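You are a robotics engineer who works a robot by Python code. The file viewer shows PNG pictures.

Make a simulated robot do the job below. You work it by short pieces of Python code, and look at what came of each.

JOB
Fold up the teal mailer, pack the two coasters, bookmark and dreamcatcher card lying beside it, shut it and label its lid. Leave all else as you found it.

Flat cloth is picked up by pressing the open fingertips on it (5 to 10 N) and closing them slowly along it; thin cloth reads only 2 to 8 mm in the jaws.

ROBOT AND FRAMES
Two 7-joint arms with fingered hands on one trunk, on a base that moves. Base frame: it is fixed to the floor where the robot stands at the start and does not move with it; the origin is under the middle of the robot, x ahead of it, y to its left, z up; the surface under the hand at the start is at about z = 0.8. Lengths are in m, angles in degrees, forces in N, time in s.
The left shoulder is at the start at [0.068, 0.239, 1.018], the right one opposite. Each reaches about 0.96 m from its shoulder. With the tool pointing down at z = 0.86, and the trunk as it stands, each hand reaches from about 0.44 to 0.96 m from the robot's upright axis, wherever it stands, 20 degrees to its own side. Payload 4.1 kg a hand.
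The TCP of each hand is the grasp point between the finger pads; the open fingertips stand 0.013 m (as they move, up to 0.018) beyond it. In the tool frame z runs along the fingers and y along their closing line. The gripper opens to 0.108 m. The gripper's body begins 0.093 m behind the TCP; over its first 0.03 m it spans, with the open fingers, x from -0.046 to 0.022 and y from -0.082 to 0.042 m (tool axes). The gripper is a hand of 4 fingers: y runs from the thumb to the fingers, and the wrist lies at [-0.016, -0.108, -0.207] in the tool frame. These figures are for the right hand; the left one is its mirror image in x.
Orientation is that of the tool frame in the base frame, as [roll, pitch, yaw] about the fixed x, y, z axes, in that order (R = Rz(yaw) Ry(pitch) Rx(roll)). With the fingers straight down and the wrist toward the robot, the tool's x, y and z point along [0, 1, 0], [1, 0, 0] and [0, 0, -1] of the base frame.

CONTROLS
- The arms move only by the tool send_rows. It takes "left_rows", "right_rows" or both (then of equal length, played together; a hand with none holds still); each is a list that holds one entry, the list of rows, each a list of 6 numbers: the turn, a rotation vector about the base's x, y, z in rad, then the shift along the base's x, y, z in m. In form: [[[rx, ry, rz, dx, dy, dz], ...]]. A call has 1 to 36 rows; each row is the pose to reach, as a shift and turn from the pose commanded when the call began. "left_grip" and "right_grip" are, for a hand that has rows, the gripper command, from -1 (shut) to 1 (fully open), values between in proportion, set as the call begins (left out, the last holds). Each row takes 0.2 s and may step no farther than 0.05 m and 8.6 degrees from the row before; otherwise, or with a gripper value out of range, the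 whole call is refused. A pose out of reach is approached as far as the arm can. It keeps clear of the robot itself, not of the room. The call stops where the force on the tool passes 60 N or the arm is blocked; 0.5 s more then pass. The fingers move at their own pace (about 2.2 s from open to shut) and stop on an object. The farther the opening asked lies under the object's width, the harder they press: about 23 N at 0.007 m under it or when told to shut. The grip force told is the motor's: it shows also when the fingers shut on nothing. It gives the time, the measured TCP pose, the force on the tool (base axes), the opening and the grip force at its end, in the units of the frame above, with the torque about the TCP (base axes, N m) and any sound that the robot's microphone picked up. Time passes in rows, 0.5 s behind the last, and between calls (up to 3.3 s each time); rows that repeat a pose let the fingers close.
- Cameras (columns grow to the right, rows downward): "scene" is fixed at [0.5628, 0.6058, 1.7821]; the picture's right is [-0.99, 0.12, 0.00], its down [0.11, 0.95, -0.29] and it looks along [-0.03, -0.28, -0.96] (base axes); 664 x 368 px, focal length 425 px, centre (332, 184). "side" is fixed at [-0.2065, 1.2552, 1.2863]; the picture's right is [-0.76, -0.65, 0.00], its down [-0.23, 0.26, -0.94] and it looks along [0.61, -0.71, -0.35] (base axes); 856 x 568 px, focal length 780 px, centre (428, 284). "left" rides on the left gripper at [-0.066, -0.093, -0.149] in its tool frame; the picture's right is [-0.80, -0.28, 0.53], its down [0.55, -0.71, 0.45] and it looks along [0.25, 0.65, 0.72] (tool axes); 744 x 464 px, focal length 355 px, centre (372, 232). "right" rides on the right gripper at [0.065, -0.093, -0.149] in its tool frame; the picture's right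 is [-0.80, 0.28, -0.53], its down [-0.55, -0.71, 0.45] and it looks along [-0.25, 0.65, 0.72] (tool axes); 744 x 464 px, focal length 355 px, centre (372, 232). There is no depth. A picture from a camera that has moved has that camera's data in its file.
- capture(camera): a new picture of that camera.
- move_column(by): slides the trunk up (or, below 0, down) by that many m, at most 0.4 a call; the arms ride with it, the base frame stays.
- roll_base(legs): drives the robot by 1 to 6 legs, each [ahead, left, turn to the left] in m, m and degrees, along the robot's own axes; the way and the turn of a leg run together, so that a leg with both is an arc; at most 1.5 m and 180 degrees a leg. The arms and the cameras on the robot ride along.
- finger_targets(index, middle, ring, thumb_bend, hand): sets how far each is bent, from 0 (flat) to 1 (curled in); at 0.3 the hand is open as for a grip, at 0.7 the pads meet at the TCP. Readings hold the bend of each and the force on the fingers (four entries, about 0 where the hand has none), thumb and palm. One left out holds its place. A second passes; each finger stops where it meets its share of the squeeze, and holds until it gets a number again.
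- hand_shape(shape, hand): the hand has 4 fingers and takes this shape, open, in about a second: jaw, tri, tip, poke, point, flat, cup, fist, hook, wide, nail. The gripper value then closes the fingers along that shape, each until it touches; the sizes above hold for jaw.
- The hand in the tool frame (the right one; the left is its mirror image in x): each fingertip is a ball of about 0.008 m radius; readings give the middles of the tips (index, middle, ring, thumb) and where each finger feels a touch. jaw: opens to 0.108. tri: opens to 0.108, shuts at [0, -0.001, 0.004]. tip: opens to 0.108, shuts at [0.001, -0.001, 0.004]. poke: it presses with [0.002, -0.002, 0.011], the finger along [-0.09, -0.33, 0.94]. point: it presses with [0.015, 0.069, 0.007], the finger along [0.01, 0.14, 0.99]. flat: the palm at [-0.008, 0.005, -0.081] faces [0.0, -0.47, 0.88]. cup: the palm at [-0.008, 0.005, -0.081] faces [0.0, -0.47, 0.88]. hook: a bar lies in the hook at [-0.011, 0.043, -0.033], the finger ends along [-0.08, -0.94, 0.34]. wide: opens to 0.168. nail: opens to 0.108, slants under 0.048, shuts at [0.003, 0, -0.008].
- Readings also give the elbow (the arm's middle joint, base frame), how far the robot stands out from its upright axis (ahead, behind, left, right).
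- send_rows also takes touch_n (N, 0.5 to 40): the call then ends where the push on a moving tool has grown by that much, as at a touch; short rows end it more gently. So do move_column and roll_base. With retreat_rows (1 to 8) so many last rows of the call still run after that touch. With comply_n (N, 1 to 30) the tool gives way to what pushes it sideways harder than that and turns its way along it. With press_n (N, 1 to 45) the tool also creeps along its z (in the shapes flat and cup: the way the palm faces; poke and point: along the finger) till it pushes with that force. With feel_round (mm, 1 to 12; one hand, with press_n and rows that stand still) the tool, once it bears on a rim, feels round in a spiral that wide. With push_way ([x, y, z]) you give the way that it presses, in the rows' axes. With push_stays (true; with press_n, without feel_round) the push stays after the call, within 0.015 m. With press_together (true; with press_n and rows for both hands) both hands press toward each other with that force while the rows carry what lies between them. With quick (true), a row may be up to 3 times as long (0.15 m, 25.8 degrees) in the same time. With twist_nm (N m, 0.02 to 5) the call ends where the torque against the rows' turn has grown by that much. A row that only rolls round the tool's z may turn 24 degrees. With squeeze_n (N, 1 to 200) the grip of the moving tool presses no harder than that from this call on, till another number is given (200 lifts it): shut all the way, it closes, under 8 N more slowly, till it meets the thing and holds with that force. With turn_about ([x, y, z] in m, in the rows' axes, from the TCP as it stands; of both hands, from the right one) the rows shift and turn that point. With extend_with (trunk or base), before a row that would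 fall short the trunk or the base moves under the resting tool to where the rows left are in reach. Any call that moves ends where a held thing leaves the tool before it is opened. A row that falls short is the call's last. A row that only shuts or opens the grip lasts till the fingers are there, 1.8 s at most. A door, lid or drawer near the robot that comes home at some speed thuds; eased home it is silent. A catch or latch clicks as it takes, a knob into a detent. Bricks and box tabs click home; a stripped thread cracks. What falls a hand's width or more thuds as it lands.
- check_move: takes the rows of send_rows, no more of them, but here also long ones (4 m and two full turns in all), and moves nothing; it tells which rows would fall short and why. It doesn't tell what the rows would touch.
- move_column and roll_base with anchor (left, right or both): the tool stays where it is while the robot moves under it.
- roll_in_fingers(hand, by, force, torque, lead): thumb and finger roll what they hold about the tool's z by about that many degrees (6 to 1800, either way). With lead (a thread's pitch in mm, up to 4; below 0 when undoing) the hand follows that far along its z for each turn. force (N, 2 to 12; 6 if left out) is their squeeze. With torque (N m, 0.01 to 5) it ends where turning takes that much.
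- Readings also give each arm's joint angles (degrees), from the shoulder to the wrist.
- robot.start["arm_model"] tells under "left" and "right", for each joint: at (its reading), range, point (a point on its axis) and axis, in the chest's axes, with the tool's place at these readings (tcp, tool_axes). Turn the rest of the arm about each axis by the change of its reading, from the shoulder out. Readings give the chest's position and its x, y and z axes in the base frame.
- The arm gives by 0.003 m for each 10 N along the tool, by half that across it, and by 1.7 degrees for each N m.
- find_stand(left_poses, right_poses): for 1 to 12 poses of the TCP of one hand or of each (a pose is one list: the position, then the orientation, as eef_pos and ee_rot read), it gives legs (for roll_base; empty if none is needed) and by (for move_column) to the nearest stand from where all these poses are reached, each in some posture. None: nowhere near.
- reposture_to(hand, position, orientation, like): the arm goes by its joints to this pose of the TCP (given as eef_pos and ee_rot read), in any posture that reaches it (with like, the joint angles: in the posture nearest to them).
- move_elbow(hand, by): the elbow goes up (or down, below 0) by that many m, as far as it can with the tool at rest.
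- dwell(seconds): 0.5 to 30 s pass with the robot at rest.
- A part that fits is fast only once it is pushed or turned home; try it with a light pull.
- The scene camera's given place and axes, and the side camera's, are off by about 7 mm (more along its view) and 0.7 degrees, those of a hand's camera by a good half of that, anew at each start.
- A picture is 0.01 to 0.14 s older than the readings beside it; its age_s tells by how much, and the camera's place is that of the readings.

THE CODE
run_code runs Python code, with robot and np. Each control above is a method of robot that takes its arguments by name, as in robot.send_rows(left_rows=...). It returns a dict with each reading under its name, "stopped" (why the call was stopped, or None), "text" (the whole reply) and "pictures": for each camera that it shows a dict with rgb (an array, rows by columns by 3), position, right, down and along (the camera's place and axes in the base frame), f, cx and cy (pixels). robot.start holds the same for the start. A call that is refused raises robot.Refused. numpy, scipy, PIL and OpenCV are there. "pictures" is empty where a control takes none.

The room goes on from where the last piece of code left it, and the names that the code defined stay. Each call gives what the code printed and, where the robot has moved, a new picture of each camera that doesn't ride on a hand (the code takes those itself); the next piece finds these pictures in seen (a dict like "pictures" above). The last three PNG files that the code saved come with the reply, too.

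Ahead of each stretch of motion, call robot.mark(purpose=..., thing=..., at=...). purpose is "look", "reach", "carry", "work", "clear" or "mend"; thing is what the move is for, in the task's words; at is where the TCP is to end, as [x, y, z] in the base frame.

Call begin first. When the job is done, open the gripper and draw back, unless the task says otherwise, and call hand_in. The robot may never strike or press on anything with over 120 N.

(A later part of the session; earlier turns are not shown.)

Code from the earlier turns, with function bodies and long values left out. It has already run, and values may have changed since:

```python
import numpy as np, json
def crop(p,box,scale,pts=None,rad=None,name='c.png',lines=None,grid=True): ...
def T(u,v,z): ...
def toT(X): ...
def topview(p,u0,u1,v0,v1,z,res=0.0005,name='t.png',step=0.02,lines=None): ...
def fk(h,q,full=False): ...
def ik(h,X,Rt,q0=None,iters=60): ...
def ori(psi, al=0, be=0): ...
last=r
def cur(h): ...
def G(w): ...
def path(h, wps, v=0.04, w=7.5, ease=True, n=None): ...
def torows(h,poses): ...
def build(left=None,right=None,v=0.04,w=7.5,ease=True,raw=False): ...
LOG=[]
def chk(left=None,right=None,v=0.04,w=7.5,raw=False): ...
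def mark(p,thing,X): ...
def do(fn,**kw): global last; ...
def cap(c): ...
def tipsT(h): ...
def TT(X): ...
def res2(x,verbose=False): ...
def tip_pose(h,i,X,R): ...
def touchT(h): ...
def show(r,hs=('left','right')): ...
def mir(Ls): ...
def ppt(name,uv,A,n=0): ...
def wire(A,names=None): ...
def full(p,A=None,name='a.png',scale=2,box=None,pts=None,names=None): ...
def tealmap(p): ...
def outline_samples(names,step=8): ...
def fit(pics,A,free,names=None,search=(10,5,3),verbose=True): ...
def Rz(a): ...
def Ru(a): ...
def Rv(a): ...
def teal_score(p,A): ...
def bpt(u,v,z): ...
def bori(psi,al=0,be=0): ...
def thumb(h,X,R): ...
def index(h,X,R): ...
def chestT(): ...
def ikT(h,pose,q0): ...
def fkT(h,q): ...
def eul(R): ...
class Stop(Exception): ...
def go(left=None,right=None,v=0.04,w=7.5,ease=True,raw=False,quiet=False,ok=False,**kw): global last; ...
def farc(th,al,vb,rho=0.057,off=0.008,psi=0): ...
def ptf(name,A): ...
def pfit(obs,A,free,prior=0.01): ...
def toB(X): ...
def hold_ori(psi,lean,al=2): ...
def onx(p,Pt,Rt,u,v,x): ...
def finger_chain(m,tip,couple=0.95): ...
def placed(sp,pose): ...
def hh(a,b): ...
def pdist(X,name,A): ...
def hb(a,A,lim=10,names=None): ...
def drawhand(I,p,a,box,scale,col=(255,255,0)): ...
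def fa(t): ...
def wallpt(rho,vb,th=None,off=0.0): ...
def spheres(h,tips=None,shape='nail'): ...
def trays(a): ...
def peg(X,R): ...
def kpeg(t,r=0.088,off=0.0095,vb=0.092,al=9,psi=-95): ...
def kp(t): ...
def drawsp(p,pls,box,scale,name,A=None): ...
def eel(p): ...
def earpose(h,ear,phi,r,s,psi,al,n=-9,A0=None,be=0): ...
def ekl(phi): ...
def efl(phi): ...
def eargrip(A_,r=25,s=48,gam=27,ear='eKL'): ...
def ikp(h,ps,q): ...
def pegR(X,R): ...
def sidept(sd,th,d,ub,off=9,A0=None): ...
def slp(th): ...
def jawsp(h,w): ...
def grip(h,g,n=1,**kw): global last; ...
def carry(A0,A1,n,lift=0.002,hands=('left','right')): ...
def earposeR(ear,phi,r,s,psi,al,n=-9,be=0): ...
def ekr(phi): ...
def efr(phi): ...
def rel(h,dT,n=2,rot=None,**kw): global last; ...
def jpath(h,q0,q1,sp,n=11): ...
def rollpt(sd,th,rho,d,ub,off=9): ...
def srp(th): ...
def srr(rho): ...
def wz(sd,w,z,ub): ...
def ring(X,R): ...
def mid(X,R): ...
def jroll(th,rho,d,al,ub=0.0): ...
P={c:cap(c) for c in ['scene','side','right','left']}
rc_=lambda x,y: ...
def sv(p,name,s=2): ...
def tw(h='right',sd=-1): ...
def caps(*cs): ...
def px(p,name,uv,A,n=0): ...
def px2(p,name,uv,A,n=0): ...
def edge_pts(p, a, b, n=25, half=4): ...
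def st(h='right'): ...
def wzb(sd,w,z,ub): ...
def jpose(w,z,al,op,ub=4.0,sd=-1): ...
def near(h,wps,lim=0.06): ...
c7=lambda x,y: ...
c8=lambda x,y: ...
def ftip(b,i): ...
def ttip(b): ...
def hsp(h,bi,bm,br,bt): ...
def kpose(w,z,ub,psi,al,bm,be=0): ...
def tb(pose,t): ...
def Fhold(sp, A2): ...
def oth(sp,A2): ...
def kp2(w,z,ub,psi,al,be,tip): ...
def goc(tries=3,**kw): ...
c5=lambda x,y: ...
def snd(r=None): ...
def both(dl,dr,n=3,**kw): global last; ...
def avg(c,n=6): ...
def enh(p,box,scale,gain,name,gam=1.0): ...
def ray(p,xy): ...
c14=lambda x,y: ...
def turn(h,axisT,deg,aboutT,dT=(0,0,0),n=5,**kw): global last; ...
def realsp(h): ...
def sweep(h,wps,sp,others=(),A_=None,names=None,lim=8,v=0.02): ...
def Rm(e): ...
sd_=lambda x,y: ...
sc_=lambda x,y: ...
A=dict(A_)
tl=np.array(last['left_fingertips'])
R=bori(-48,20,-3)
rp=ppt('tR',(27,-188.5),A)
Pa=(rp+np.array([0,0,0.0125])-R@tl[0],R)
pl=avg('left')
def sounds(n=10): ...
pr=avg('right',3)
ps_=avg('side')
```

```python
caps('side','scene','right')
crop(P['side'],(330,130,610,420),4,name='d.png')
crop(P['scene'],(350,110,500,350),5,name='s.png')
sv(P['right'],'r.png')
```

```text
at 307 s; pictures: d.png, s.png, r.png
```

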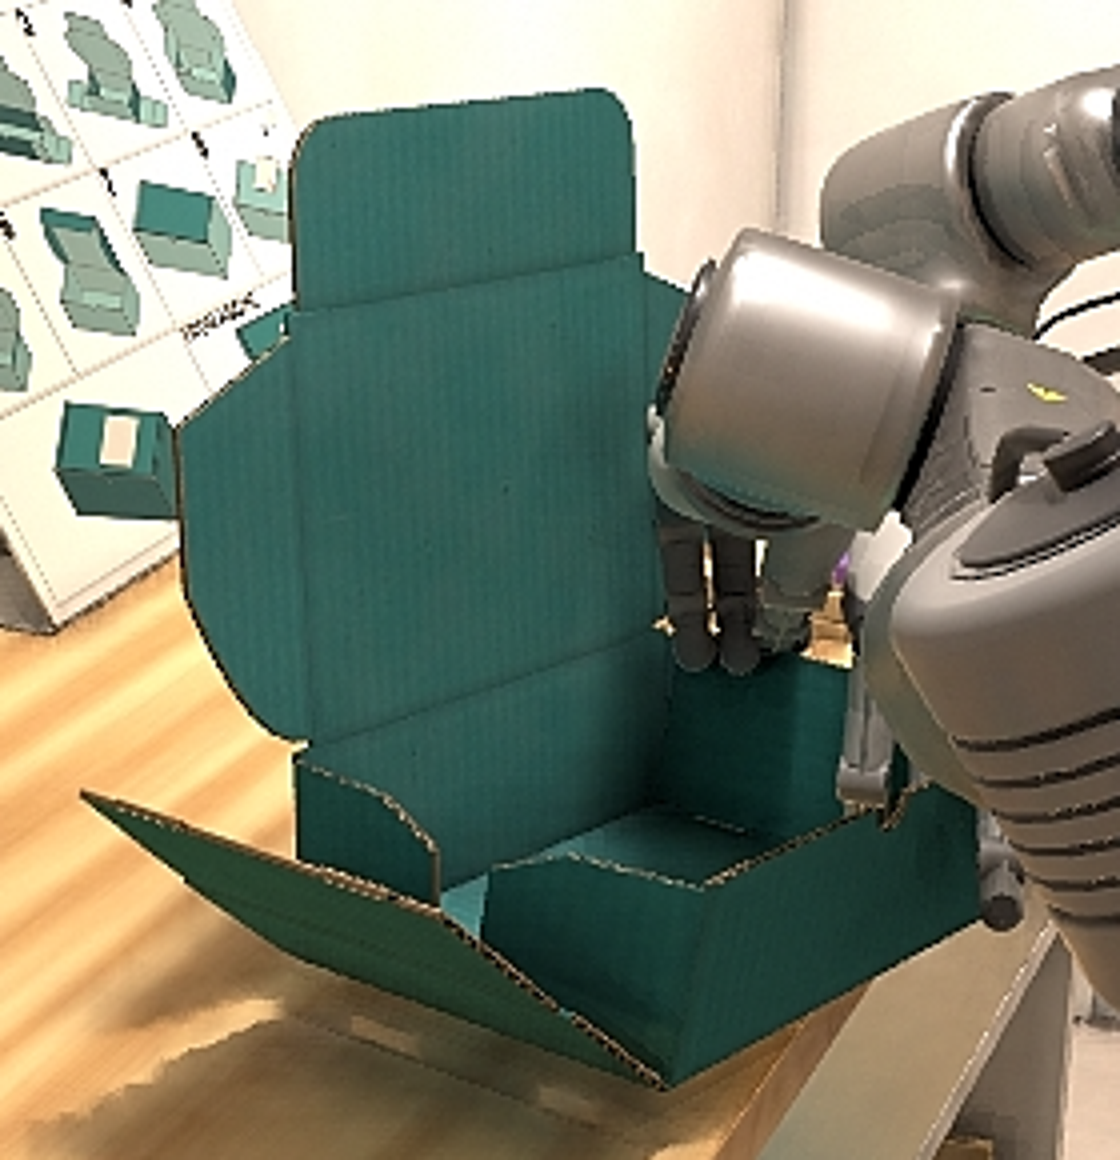

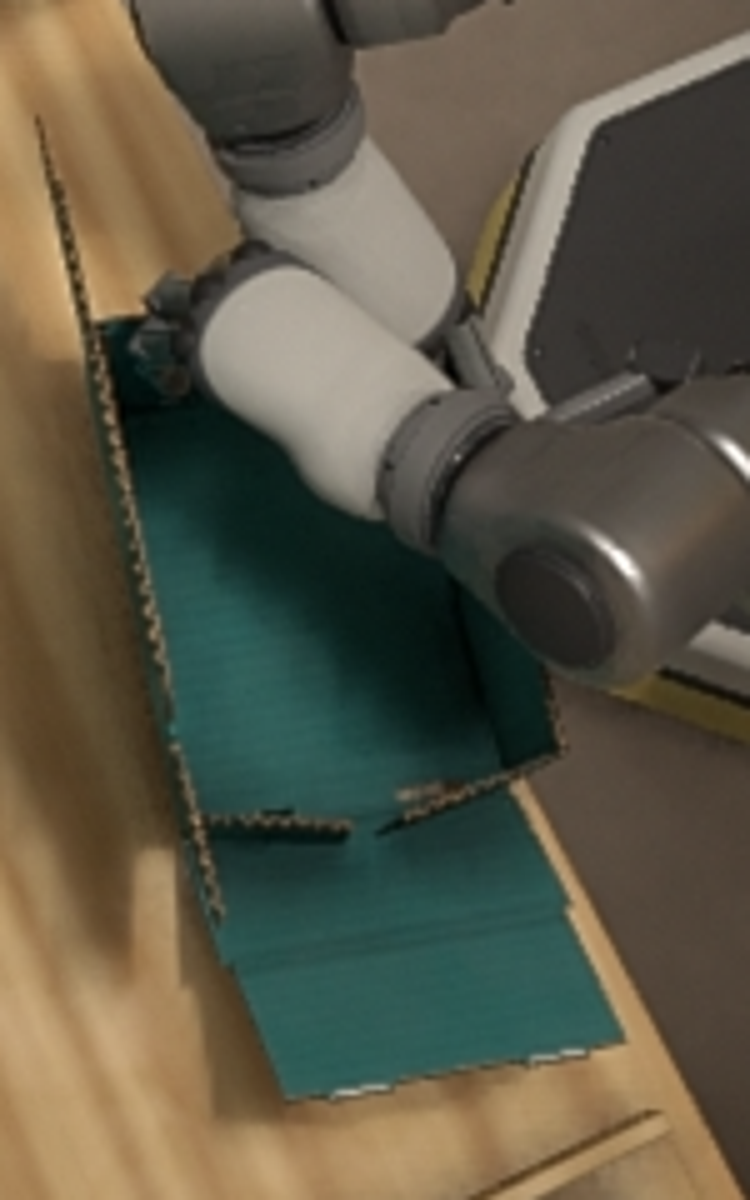

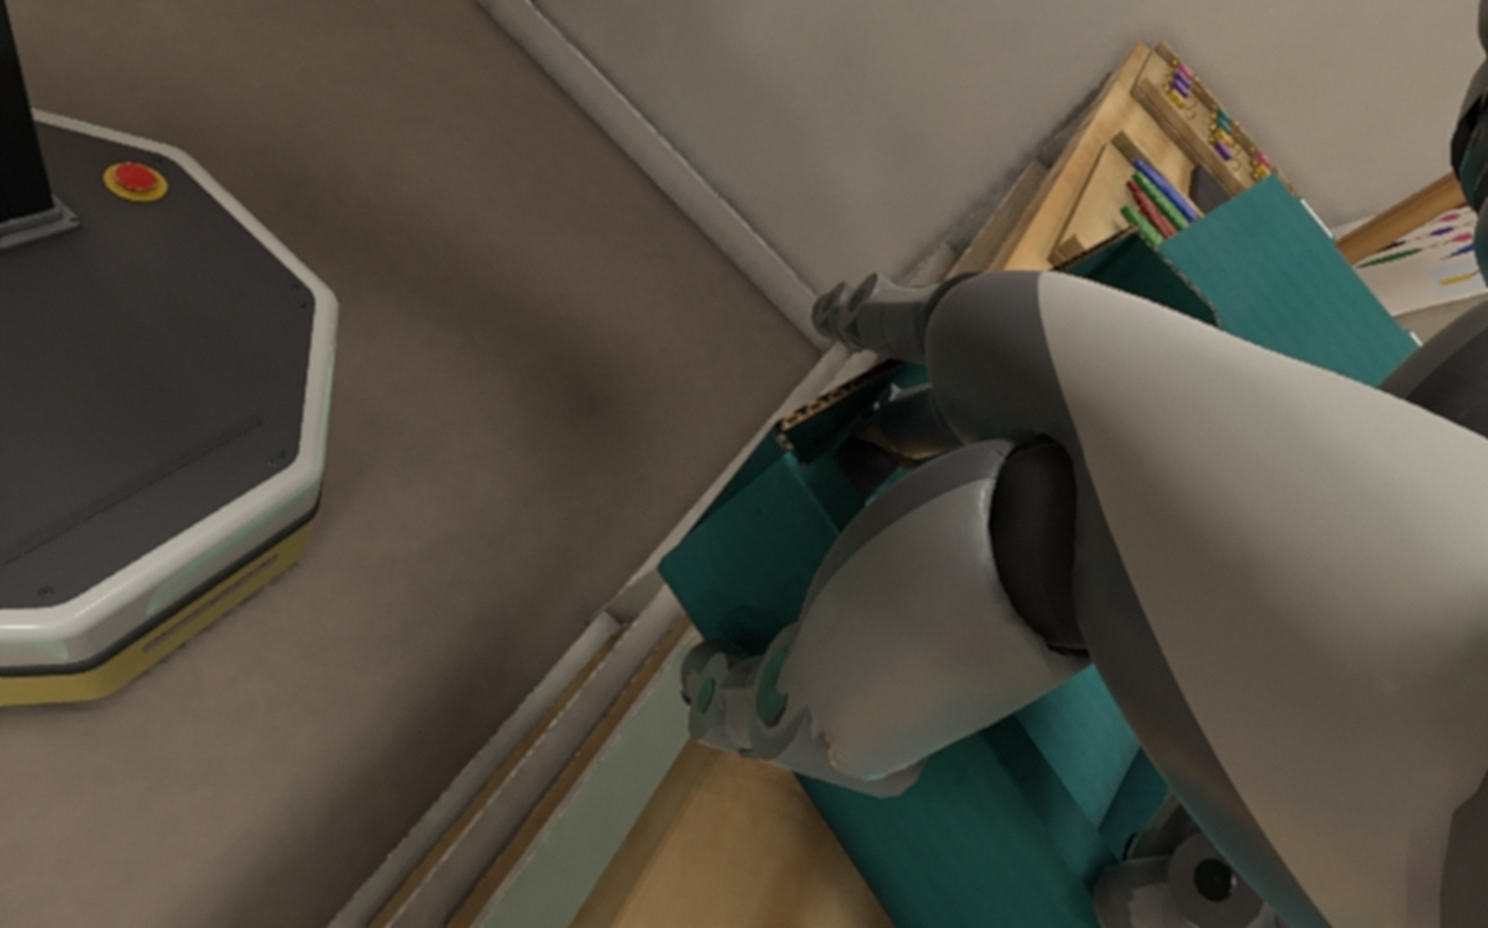

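```python
S_,C_,R_=P['side'],P['scene'],P['right']
obs=[(S_,'F',(-142.5,110.5),sd_(704,886)),(S_,'base',(-74,113),sd_(665,1086)),(S_,'K',(142.5,110.5),sd_(297,757)),(S_,'iL',(67.5,256.5),sd_(82,793)),(S_,'lid',(287,102.5),sd_(288,313)),(S_,'lid',(287,-102.5),sd_(642,254)),(S_,'dL',(259,162),sd_(176,428)),(S_,'eKL',(124,180),sd_(435,848)),(S_,'eFL',(-124,180),sd_(492,868)),
(C_,'iL',(67.5,256.5),sc_(288,1100)),(C_,'iL',(-67.5,256.5),sc_(625,1042)),(C_,'F',(-142.5,110.5),sc_(565,752)),(C_,'dR',(259,-162),sc_(38,115)),
(R_,'oR',(-74,-113),np.array([330,284.5])),(R_,'F',(-142.5,-110.5),np.array([389.5,213.5])),(R_,'iL',(-67.5,256.5),np.array([638,87])),(R_,'F',(-142.5,110.5),np.array([568,114])),(R_,'oR',(-74,-183),np.array([394,227.5]))]
A_=pfit(obs,A,['u','v','z','a','roll','pitch','F','K','lid','oL','eKL','eFL','oR'])
A_.update(tR=85,iR=85)
full(R_,A_,'r.png',2);full(S_,A_,'d.png',8,box=(450,260,590,380))
def toBf(X,A):
    o=ppt('base',(0,0),A);ex=(ppt('base',(100,0),A)-o)*10;ey=(ppt('base',(0,100),A)-o)*10;ez=np.cross(ex,ey)
    d=(np.asarray(X)-o)*1000;return np.round([d@ex,d@ey+113,d@ez],1)
for h in ('left','right'): print(h,[toBf(x,A_) for x in tipsT(h)])
```

```text
{'u': np.float64(-104.9), 'v': np.float64(27.6), 'z': np.float64(9.7), 'a': np.float64(-15.0), 'roll': np.float64(4.4), 'pitch': np.float64(-0.4), 'F': np.float64(84.6), 'K': np.float64(83.7), 'lid': np.float64(-0.8), 'oL': np.float64(38.2), 'eKL': np.float64(79.3), 'eFL': np.float64(80.2), 'oR': np.float64(88.9)} res [ 0.7 -0.   0.3  0.9 -0.8 -0.9  0.1 -1.2 -0.2  0.2  0.5 -1.7 -2.2 -0.2
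  0.1  0.5  0.4  0.7 -0.5  0.3 -0.6  0.3 -0.9  1.1  2.4  0.3 -1.  -1.2
 -0.4  0.2 -0.8 -0.1  1.3 -0.8  0.5  1.2]
left [array([28.2, -1. , 74.9]), array([35.4, 23.4, 71.8]), array([48.3, 34.9, 72. ]), array([29.7, 10.3, 79. ])]
right [array([-109.5,   83.1,   29.9]), array([-53. ,  26.6,  14.1]), array([-30.2,  28.4,  15.5]), array([-43.3, -12.3,  16. ])]
at 307 s; pictures: r.png, d.png
```

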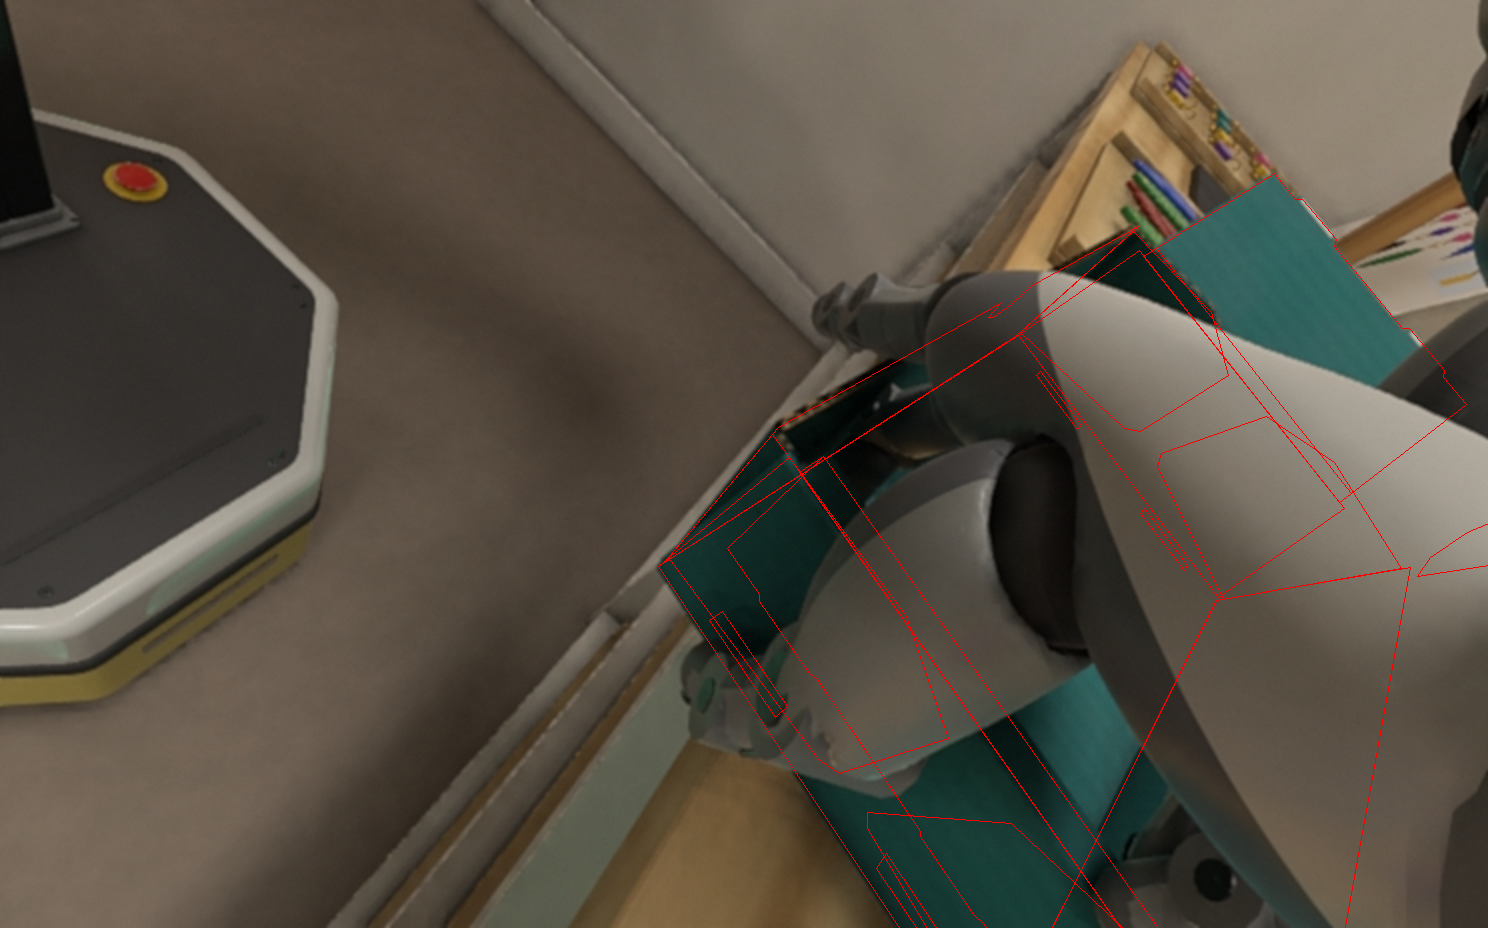

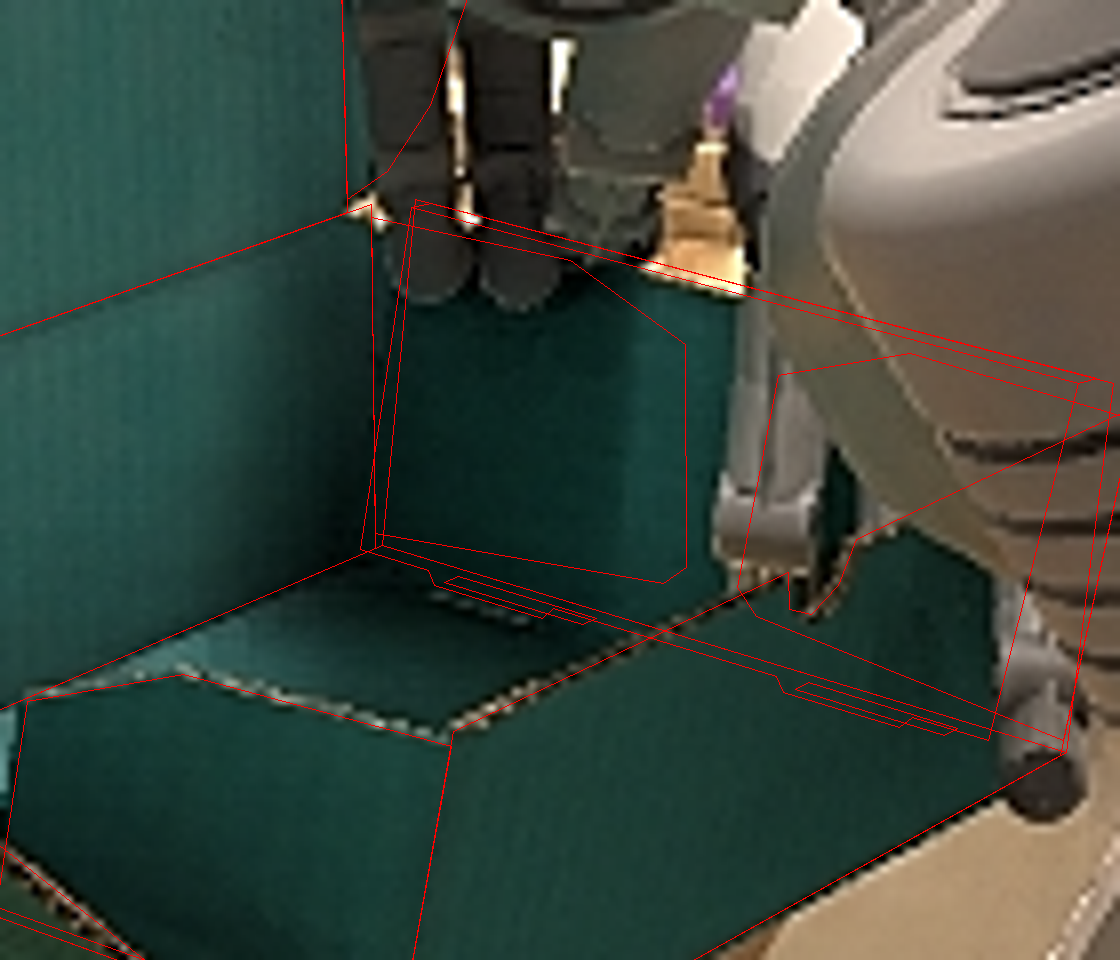

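```python
A=dict(A_)
Af=dict(A,roll=0,pitch=0,z=0)
# keep the right bottom edge where it is
e0=ppt('base',(0,-113),A);e1=ppt('base',(0,-113),Af);Af['u']+=e0[0]-e1[0];Af['v']+=e0[1]-e1[1]
A=dict(Af)
du=bpt(1,0,0)-bpt(0,0,0);dv=bpt(0,1,0)-bpt(0,0,0)
tt_=np.array(last['right_fingertips'][3]);tm=np.array(last['right_fingertips'][1])
ps=kp2(-11,22,-50,109,2,0,tt_)
print(tb(ps,tm),ps[0]-cur('right')[0])
sp=placed(hsp('right',0.06,0.63,0.66,0.62),ps);LS=realsp('left')
print(Fhold(sp,A),oth(sp,dict(A,F=85)),hh(sp,(LS[0]+0.0055*dv,LS[1],LS[2])))
Xl,Rl=cur('left')
near('right',[ps],0.02)
mark('mend','front wall of the mailer, pinched between two fingers',ps[0])
go(right=[ps],left=[(Xl+0.0055*dv,Rl)],v=0.003,w=2.5,ok=True)
st();sounds(1)
for h in ('left','right'): print(h,[toBf(x,A) for x in tipsT(h)])
caps('side','right')
full(P['right'],A,'r.png',2);full(P['side'],A,'d.png',4,box=(330,130,610,420))
```

```text
[-53.   28.9  24.5] [-0.00296076  0.00445891  0.00687817]
87.5 {'eFR': (7, 't3'), 'oR': (4, 't3'), 'iR': (0, 'm3')} (9, 'palm', 't1')
t 308.6 stopped: None
  left T [-103.8  -72.1  878.5] rot [159.0, 3.4, 43.2] F [-0.8  3.6 19.4] w 0.0 ff [0.0, 0.0, 0.0, 0.1, 34.6, 0.0] q [50.5, 35.1, -71.6, 101.7, 42.0, -26.9, 23.2]
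     touch T [None, None, None, [-106.2, -82.7, 876.1]]
  right T [-189.6  -61.4  825.4] rot [178.2, 0.1, -158.4] F [ 0.5 -1.  -0.5] w 0.0986 ff [0.1, 0.7, 0.0, 0.0, 1.5, 0.0] q [52.4, 46.7, -72.0, 109.6, 82.6, -46.4, -31.0]
     touch T [None, [-183.9, -51.4, 823.8], None, [-186.3, -70.2, 823.0]]
ff [0.1, 0.7, 0.0, 0.0, 1.5, 0.0] F [0.8, -0.8, -0.5] w 0.0986 [[np.float64(-101.0), np.float64(-23.1), np.float64(43.8)], [np.float64(-54.7), np.float64(-89.8), np.float64(26.8)], [np.float64(-34.2), np.float64(-85.7), np.float64(26.3)], [np.float64(-53.4), np.float64(-123.8), np.float64(22.0)]]
left [array([27.1, -1.5, 75.6]), array([34.3, 23.1, 74.5]), array([47.2, 34.6, 75.6]), array([28.4,  9.1, 80.3])]
right [array([-101. ,   89.9,   43.8]), array([-54.7,  23.2,  26.8]), array([-34.2,  27.3,  26.3]), array([-53.4, -10.8,  22. ])]
at 309 s; pictures: scene, side, r.png, d.png
```

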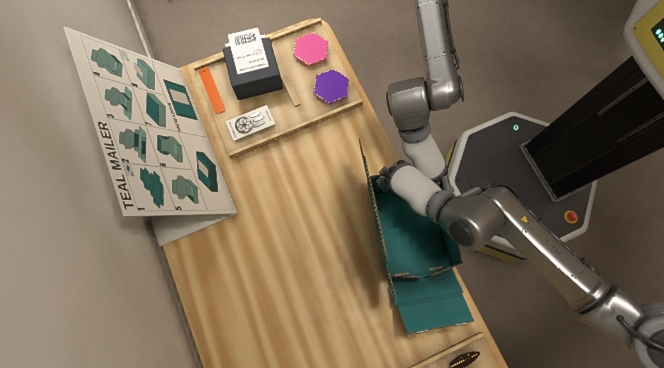

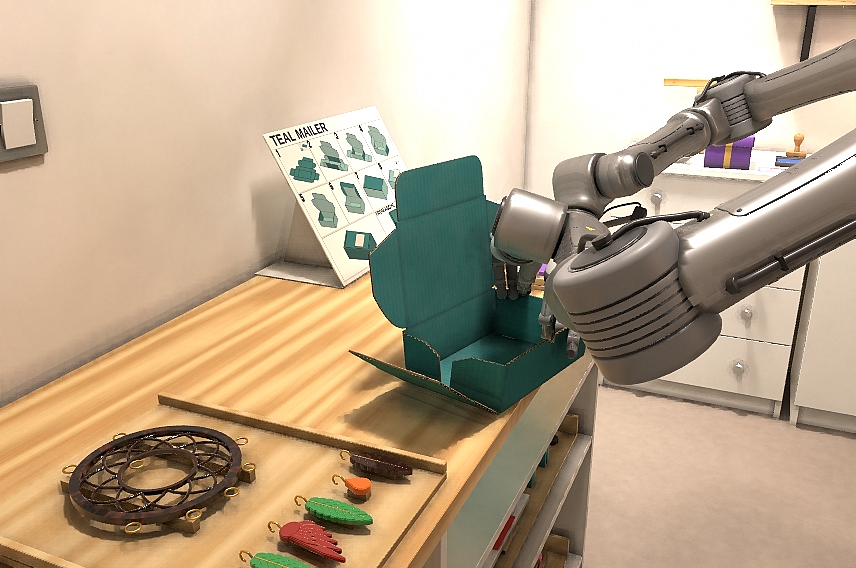

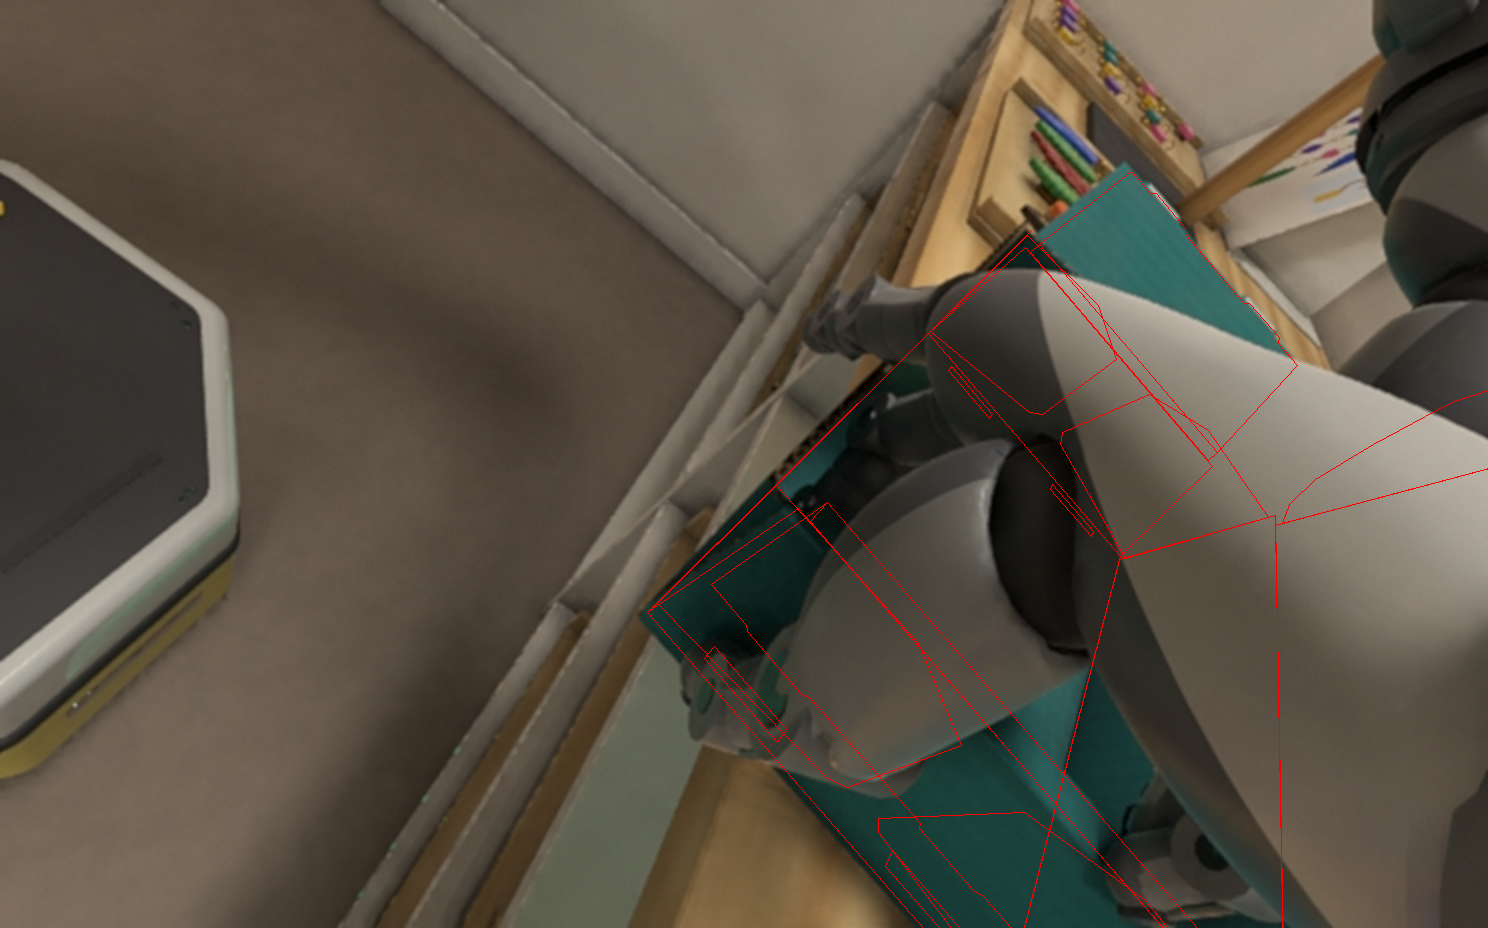

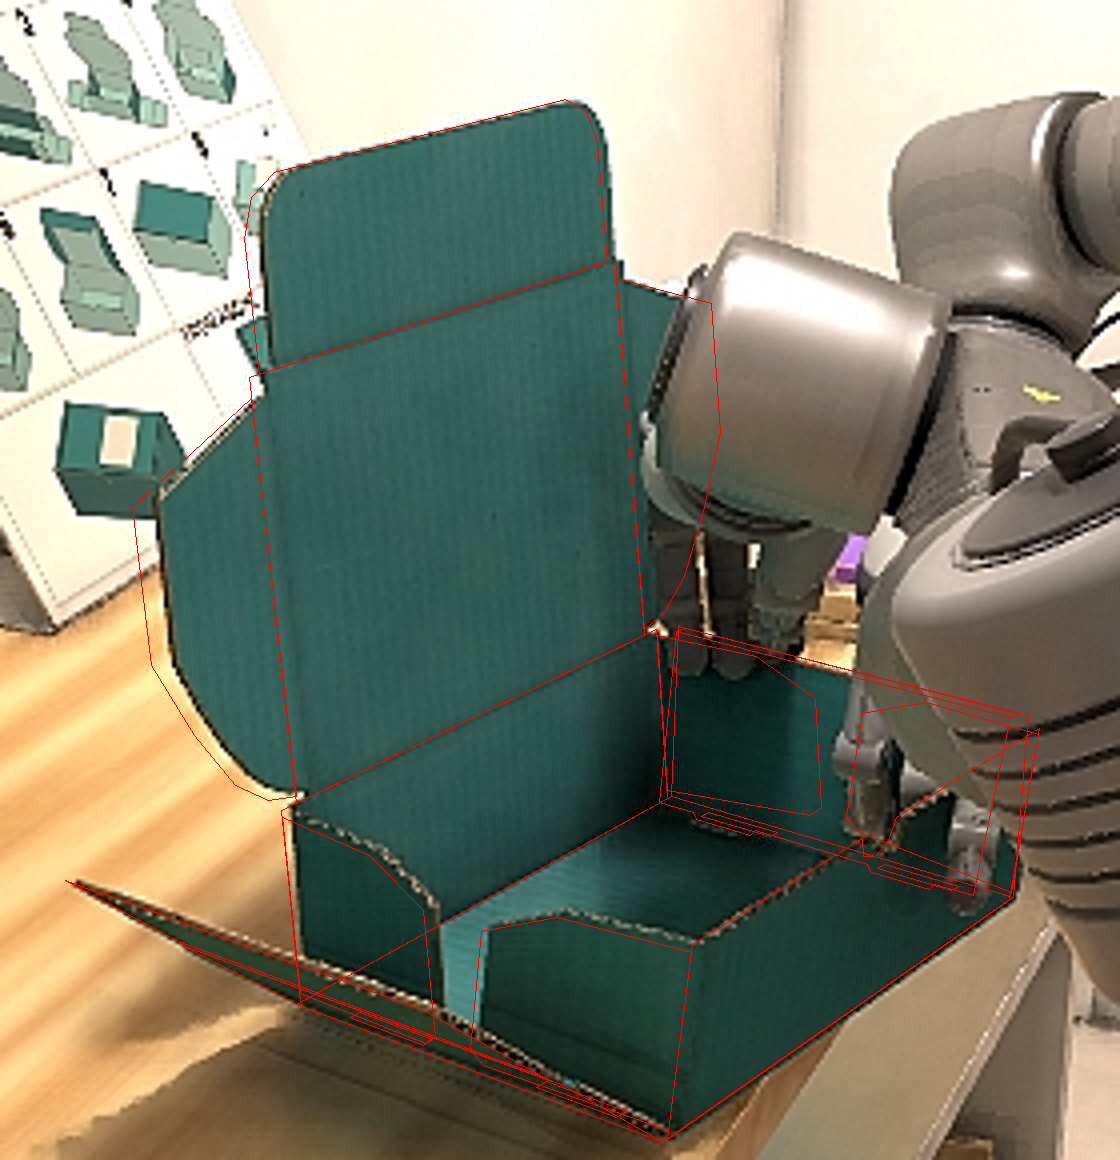

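```python
mark('work','right inner wall of the mailer',cur('right')[0])
print(last['right_bend'],last['right_fingertips'])
do('finger_targets',middle=0.69,ring=0.70,thumb_bend=0.65,hand='right')
st();sounds(1);print(last['right_bend'],last['right_fingertips'])
ps_=avg('side');enh(ps_,(485,305,575,375),12,3.0,'d.png',0.9)
```

```text
[0.07, 0.68, 0.67, 0.62] [[0.0108, 0.0949, -0.0164], [-0.0101, 0.016, -0.0019], [-0.0308, 0.0129, -0.0014], [0.0001, -0.0166, 0.0019]]
t 309.5 stopped: None
  left T [-103.6  -72.3  878.4] rot [159.1, 3.3, 43.1] F [-0.3  2.8 20.8] w 0.0 ff [0.0, 0.0, 0.0, 0.1, 34.2, 0.0] q [50.6, 35.1, -71.6, 101.6, 42.0, -26.9, 23.2]
     touch T [None, None, None, [-106.2, -82.3, 874.7]]
  right T [-189.5  -62.2  827.7] rot [178.0, 0.3, -158.5] F [-0.6 -3.9  3.3] w 0.0956 ff [0.0, 6.7, 0.2, 0.0, 9.9, 0.0] q [52.4, 46.8, -71.9, 109.7, 82.7, -46.3, -31.1]
     touch T [None, [-183.7, -52.6, 821.7], None, [-187.7, -68.9, 824.8]]
ff [0.0, 6.7, 0.2, 0.0, 9.9, 0.0] F [0.6, -3.9, 3.3] w 0.0956 [[np.float64(-100.5), np.float64(-23.9), np.float64(46.3)], [np.float64(-54.7), np.float64(-92.5), np.float64(21.6)], [np.float64(-34.9), np.float64(-92.3), np.float64(27.3)], [np.float64(-53.3), np.float64(-120.9), np.float64(23.5)]]
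[0.07, 0.65, 0.7, 0.66] [[0.0108, 0.0949, -0.0164], [-0.0091, 0.014, 0.0056], [-0.0278, 0.0078, -0.0002], [-0.0008, -0.0131, 0.0027]]
at 310 s; pictures: scene, side, d.png
```

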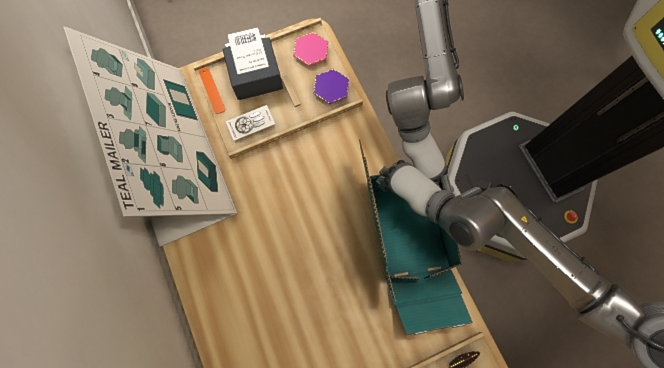

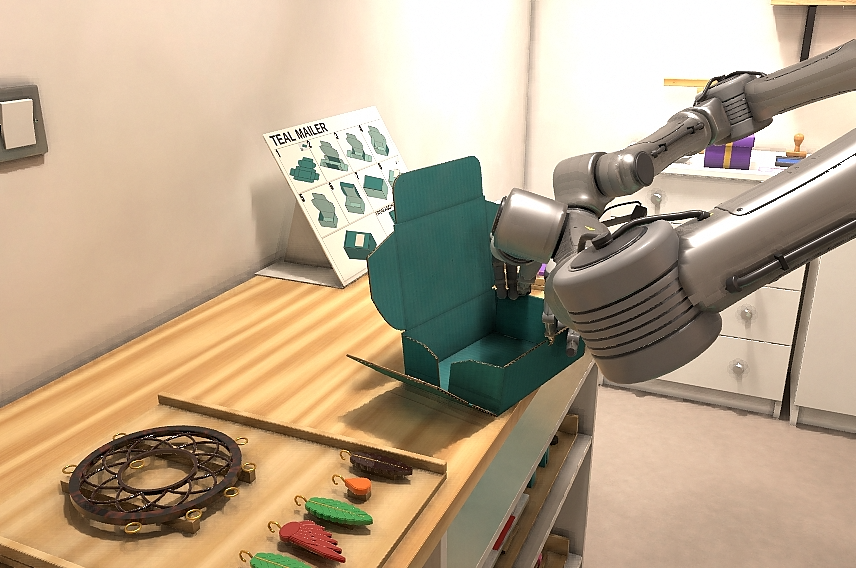

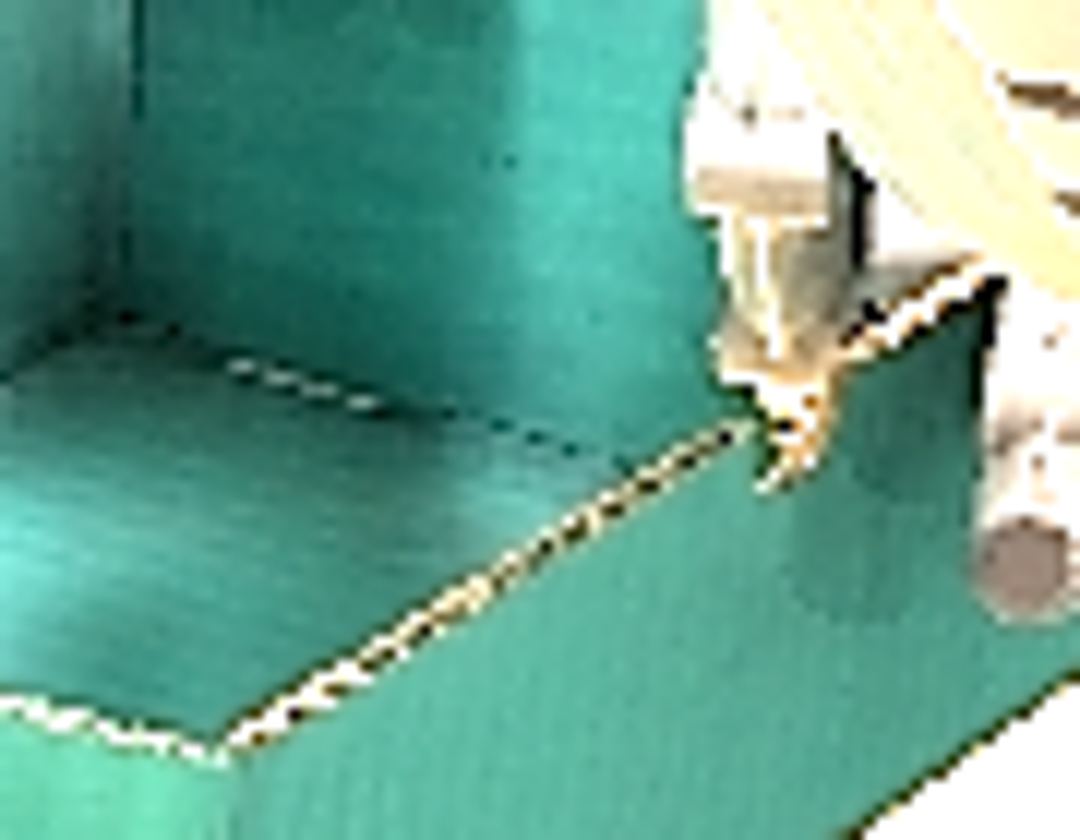

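```python
rel('right',-0.002*dv+np.array([0,0,-0.002]),n=1)
do('finger_targets',middle=0.78,ring=0.76,thumb_bend=0.78,hand='right')
st();sounds(1);print(last['right_bend'],last['right_fingertips'])
do('dwell',seconds=1.0)
st();sounds(1);print(last['right_bend'],last['right_fingertips'])
ps_=avg('side');enh(ps_,(485,305,575,375),12,3.0,'d.png',0.9)
```

```text
t 310.0 stopped: None
  left T [-103.6  -72.2  878.4] rot [159.0, 3.2, 43.2] F [-1.5  2.1 19.1] w 0.0 ff [0.1, 0.0, 0.1, 0.0, 33.0, 0.0] q [50.6, 35.1, -71.7, 101.6, 42.0, -26.9, 23.2]
     touch T [None, None, None, [-106.1, -82.9, 875.0]]
  right T [-188.7  -62.8  827.4] rot [177.9, 0.5, -158.4] F [-0.5 -2.   6.1] w 0.0948 ff [0.0, 8.3, 0.5, 0.0, 9.8, 0.0] q [52.3, 46.9, -71.8, 109.6, 83.0, -46.3, -31.6]
     touch T [None, [-181.7, -53.5, 822.0], [-164.2, -58.4, 826.1], [-186.9, -69.0, 824.7]]
t 310.8 stopped: None
  left T [-103.7  -72.4  878.5] rot [159.0, 3.2, 43.2] F [-0.5  1.4 19.9] w 0.0 ff [0.0, 0.0, 0.0, 0.0, 34.3, 0.0] q [50.6, 35.0, -71.6, 101.6, 42.0, -26.9, 23.2]
     touch T [None, None, None, [-106.6, -82.8, 876.0]]
  right T [-188.9  -63.   827.6] rot [178.1, 0.3, -158.2] F [-0.6 -1.8  6.4] w 0.0943 ff [0.0, 7.4, 6.7, 0.1, 15.8, 0.1] q [52.5, 46.9, -71.9, 109.5, 83.3, -46.5, -31.8]
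     touch T [None, [-181.8, -53.5, 821.8], [-162.9, -60.0, 827.8], [-187.7, -68.0, 823.1]]
ff [0.0, 7.4, 6.7, 0.1, 15.8, 0.1] F [-0.1, -1.9, 6.4] w 0.0943 [[np.float64(-100.2), np.float64(-24.7), np.float64(46.1)], [np.float64(-53.8), np.float64(-94.3), np.float64(22.1)], [np.float64(-34.4), np.float64(-94.2), np.float64(27.7)], [np.float64(-53.4), np.float64(-120.3), np.float64(22.4)]]
[0.07, 0.65, 0.71, 0.69] [[0.0108, 0.0949, -0.0164], [-0.0089, 0.0129, 0.005], [-0.0271, 0.0065, -0.0007], [-0.0004, -0.0117, 0.0038]]
t 311.8 stopped: None
  left T [-103.7  -72.4  878.5] rot [159.0, 3.2, 43.2] F [-0.7  1.6 20.2] w 0.0 ff [0.0, 0.0, 0.0, 0.1, 34.3, 0.0] q [50.6, 35.0, -71.6, 101.6, 42.0, -26.9, 23.2]
     touch T [None, None, None, [-107.1, -81.9, 875.6]]
  right T [-188.9  -63.   827.6] rot [178.2, 0.3, -158.2] F [ 1.1 -2.1  6.4] w 0.0943 ff [0.0, 7.3, 6.6, 0.0, 15.7, 0.0] q [52.5, 46.8, -71.9, 109.5, 83.3, -46.6, -31.8]
     touch T [None, [-181.0, -54.5, 821.9], [-162.5, -59.3, 828.2], [-187.7, -69.0, 823.1]]
ff [0.0, 7.3, 6.6, 0.0, 15.7, 0.0] F [1.7, -1.7, 6.4] w 0.0943 [[np.float64(-100.2), np.float64(-24.6), np.float64(45.9)], [np.float64(-53.8), np.float64(-94.3), np.float64(22.1)], [np.float64(-34.4), np.float64(-94.2), np.float64(27.6)], [np.float64(-53.3), np.float64(-120.3), np.float64(22.4)]]
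[0.07, 0.65, 0.71, 0.69] [[0.0108, 0.0949, -0.0164], [-0.0089, 0.0129, 0.005], [-0.0271, 0.0065, -0.0007], [-0.0004, -0.0117, 0.0038]]
at 312 s; pictures: scene, side, d.png
```

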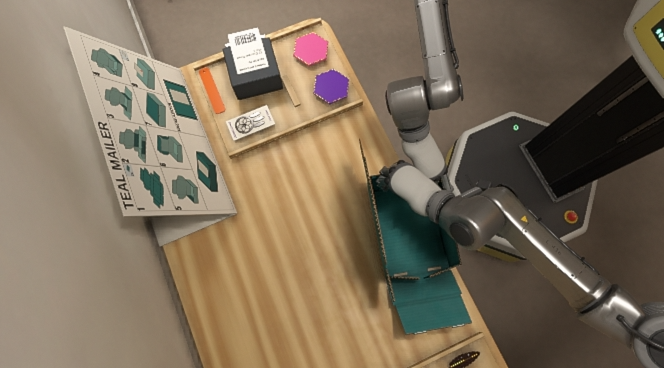

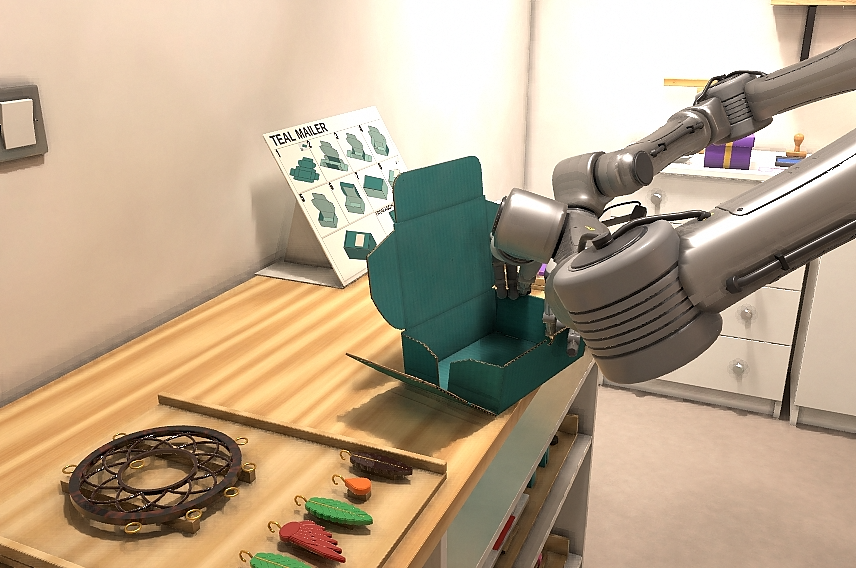

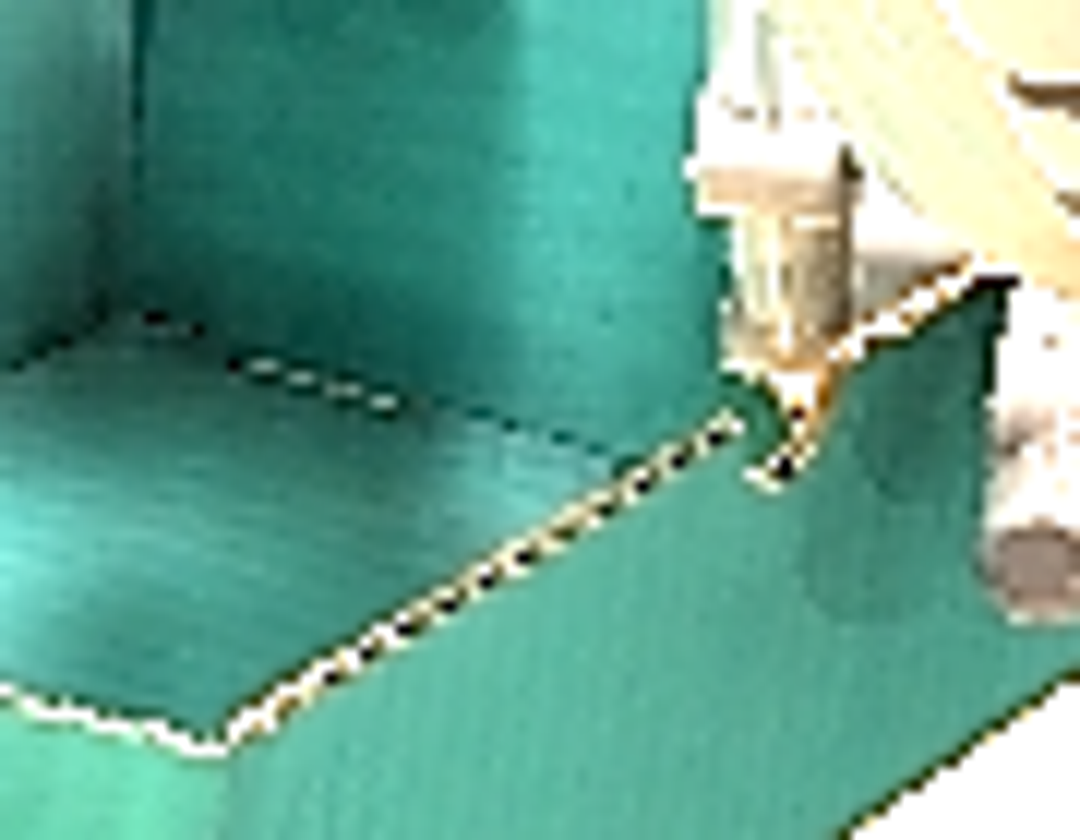

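```python
def gap():
    t=last['right_touch'];f=last['right_finger forces']
    tp=tipsT('right');return round(float((tp[1]-tp[3])@dv*1000),1),round(float((tp[2]-tp[3])@dv*1000),1)
rel('right',np.array([0,0,0.006]),n=4)
st();sounds(1);print(gap())
ps_=avg('side');enh(ps_,(485,305,575,375),12,3.0,'d.png',0.9)
```

```text
t 312.9 stopped: None
  left T [-103.7  -72.5  878.7] rot [159.1, 3.1, 43.0] F [-3.   3.2 19.1] w 0.0 ff [0.0, 0.0, 0.0, 0.1, 35.0, 0.0] q [50.7, 35.1, -71.7, 101.8, 42.0, -27.1, 23.2]
     touch T [None, None, None, [-106.4, -82.9, 875.7]]
  right T [-189.   -62.6  828.3] rot [178.3, 0.1, -158.1] F [ 3.7 -0.5 -3.6] w 0.0937 ff [0.1, 6.4, 5.6, 0.0, 12.3, 0.0] q [52.6, 47.0, -71.8, 109.8, 83.3, -46.8, -31.5]
     touch T [None, [-182.0, -53.3, 822.8], [-163.2, -59.4, 827.8], [-187.2, -68.5, 824.5]]
ff [0.1, 6.4, 5.6, 0.0, 12.3, 0.0] F [3.7, 0.6, -3.6] w 0.0937 [[np.float64(-100.5), np.float64(-24.3), np.float64(46.5)], [np.float64(-54.0), np.float64(-94.0), np.float64(22.7)], [np.float64(-34.7), np.float64(-93.9), np.float64(28.2)], [np.float64(-54.2), np.float64(-119.9), np.float64(23.8)]]
(25.9, 26.0)
at 313 s; pictures: scene, side, d.png
```

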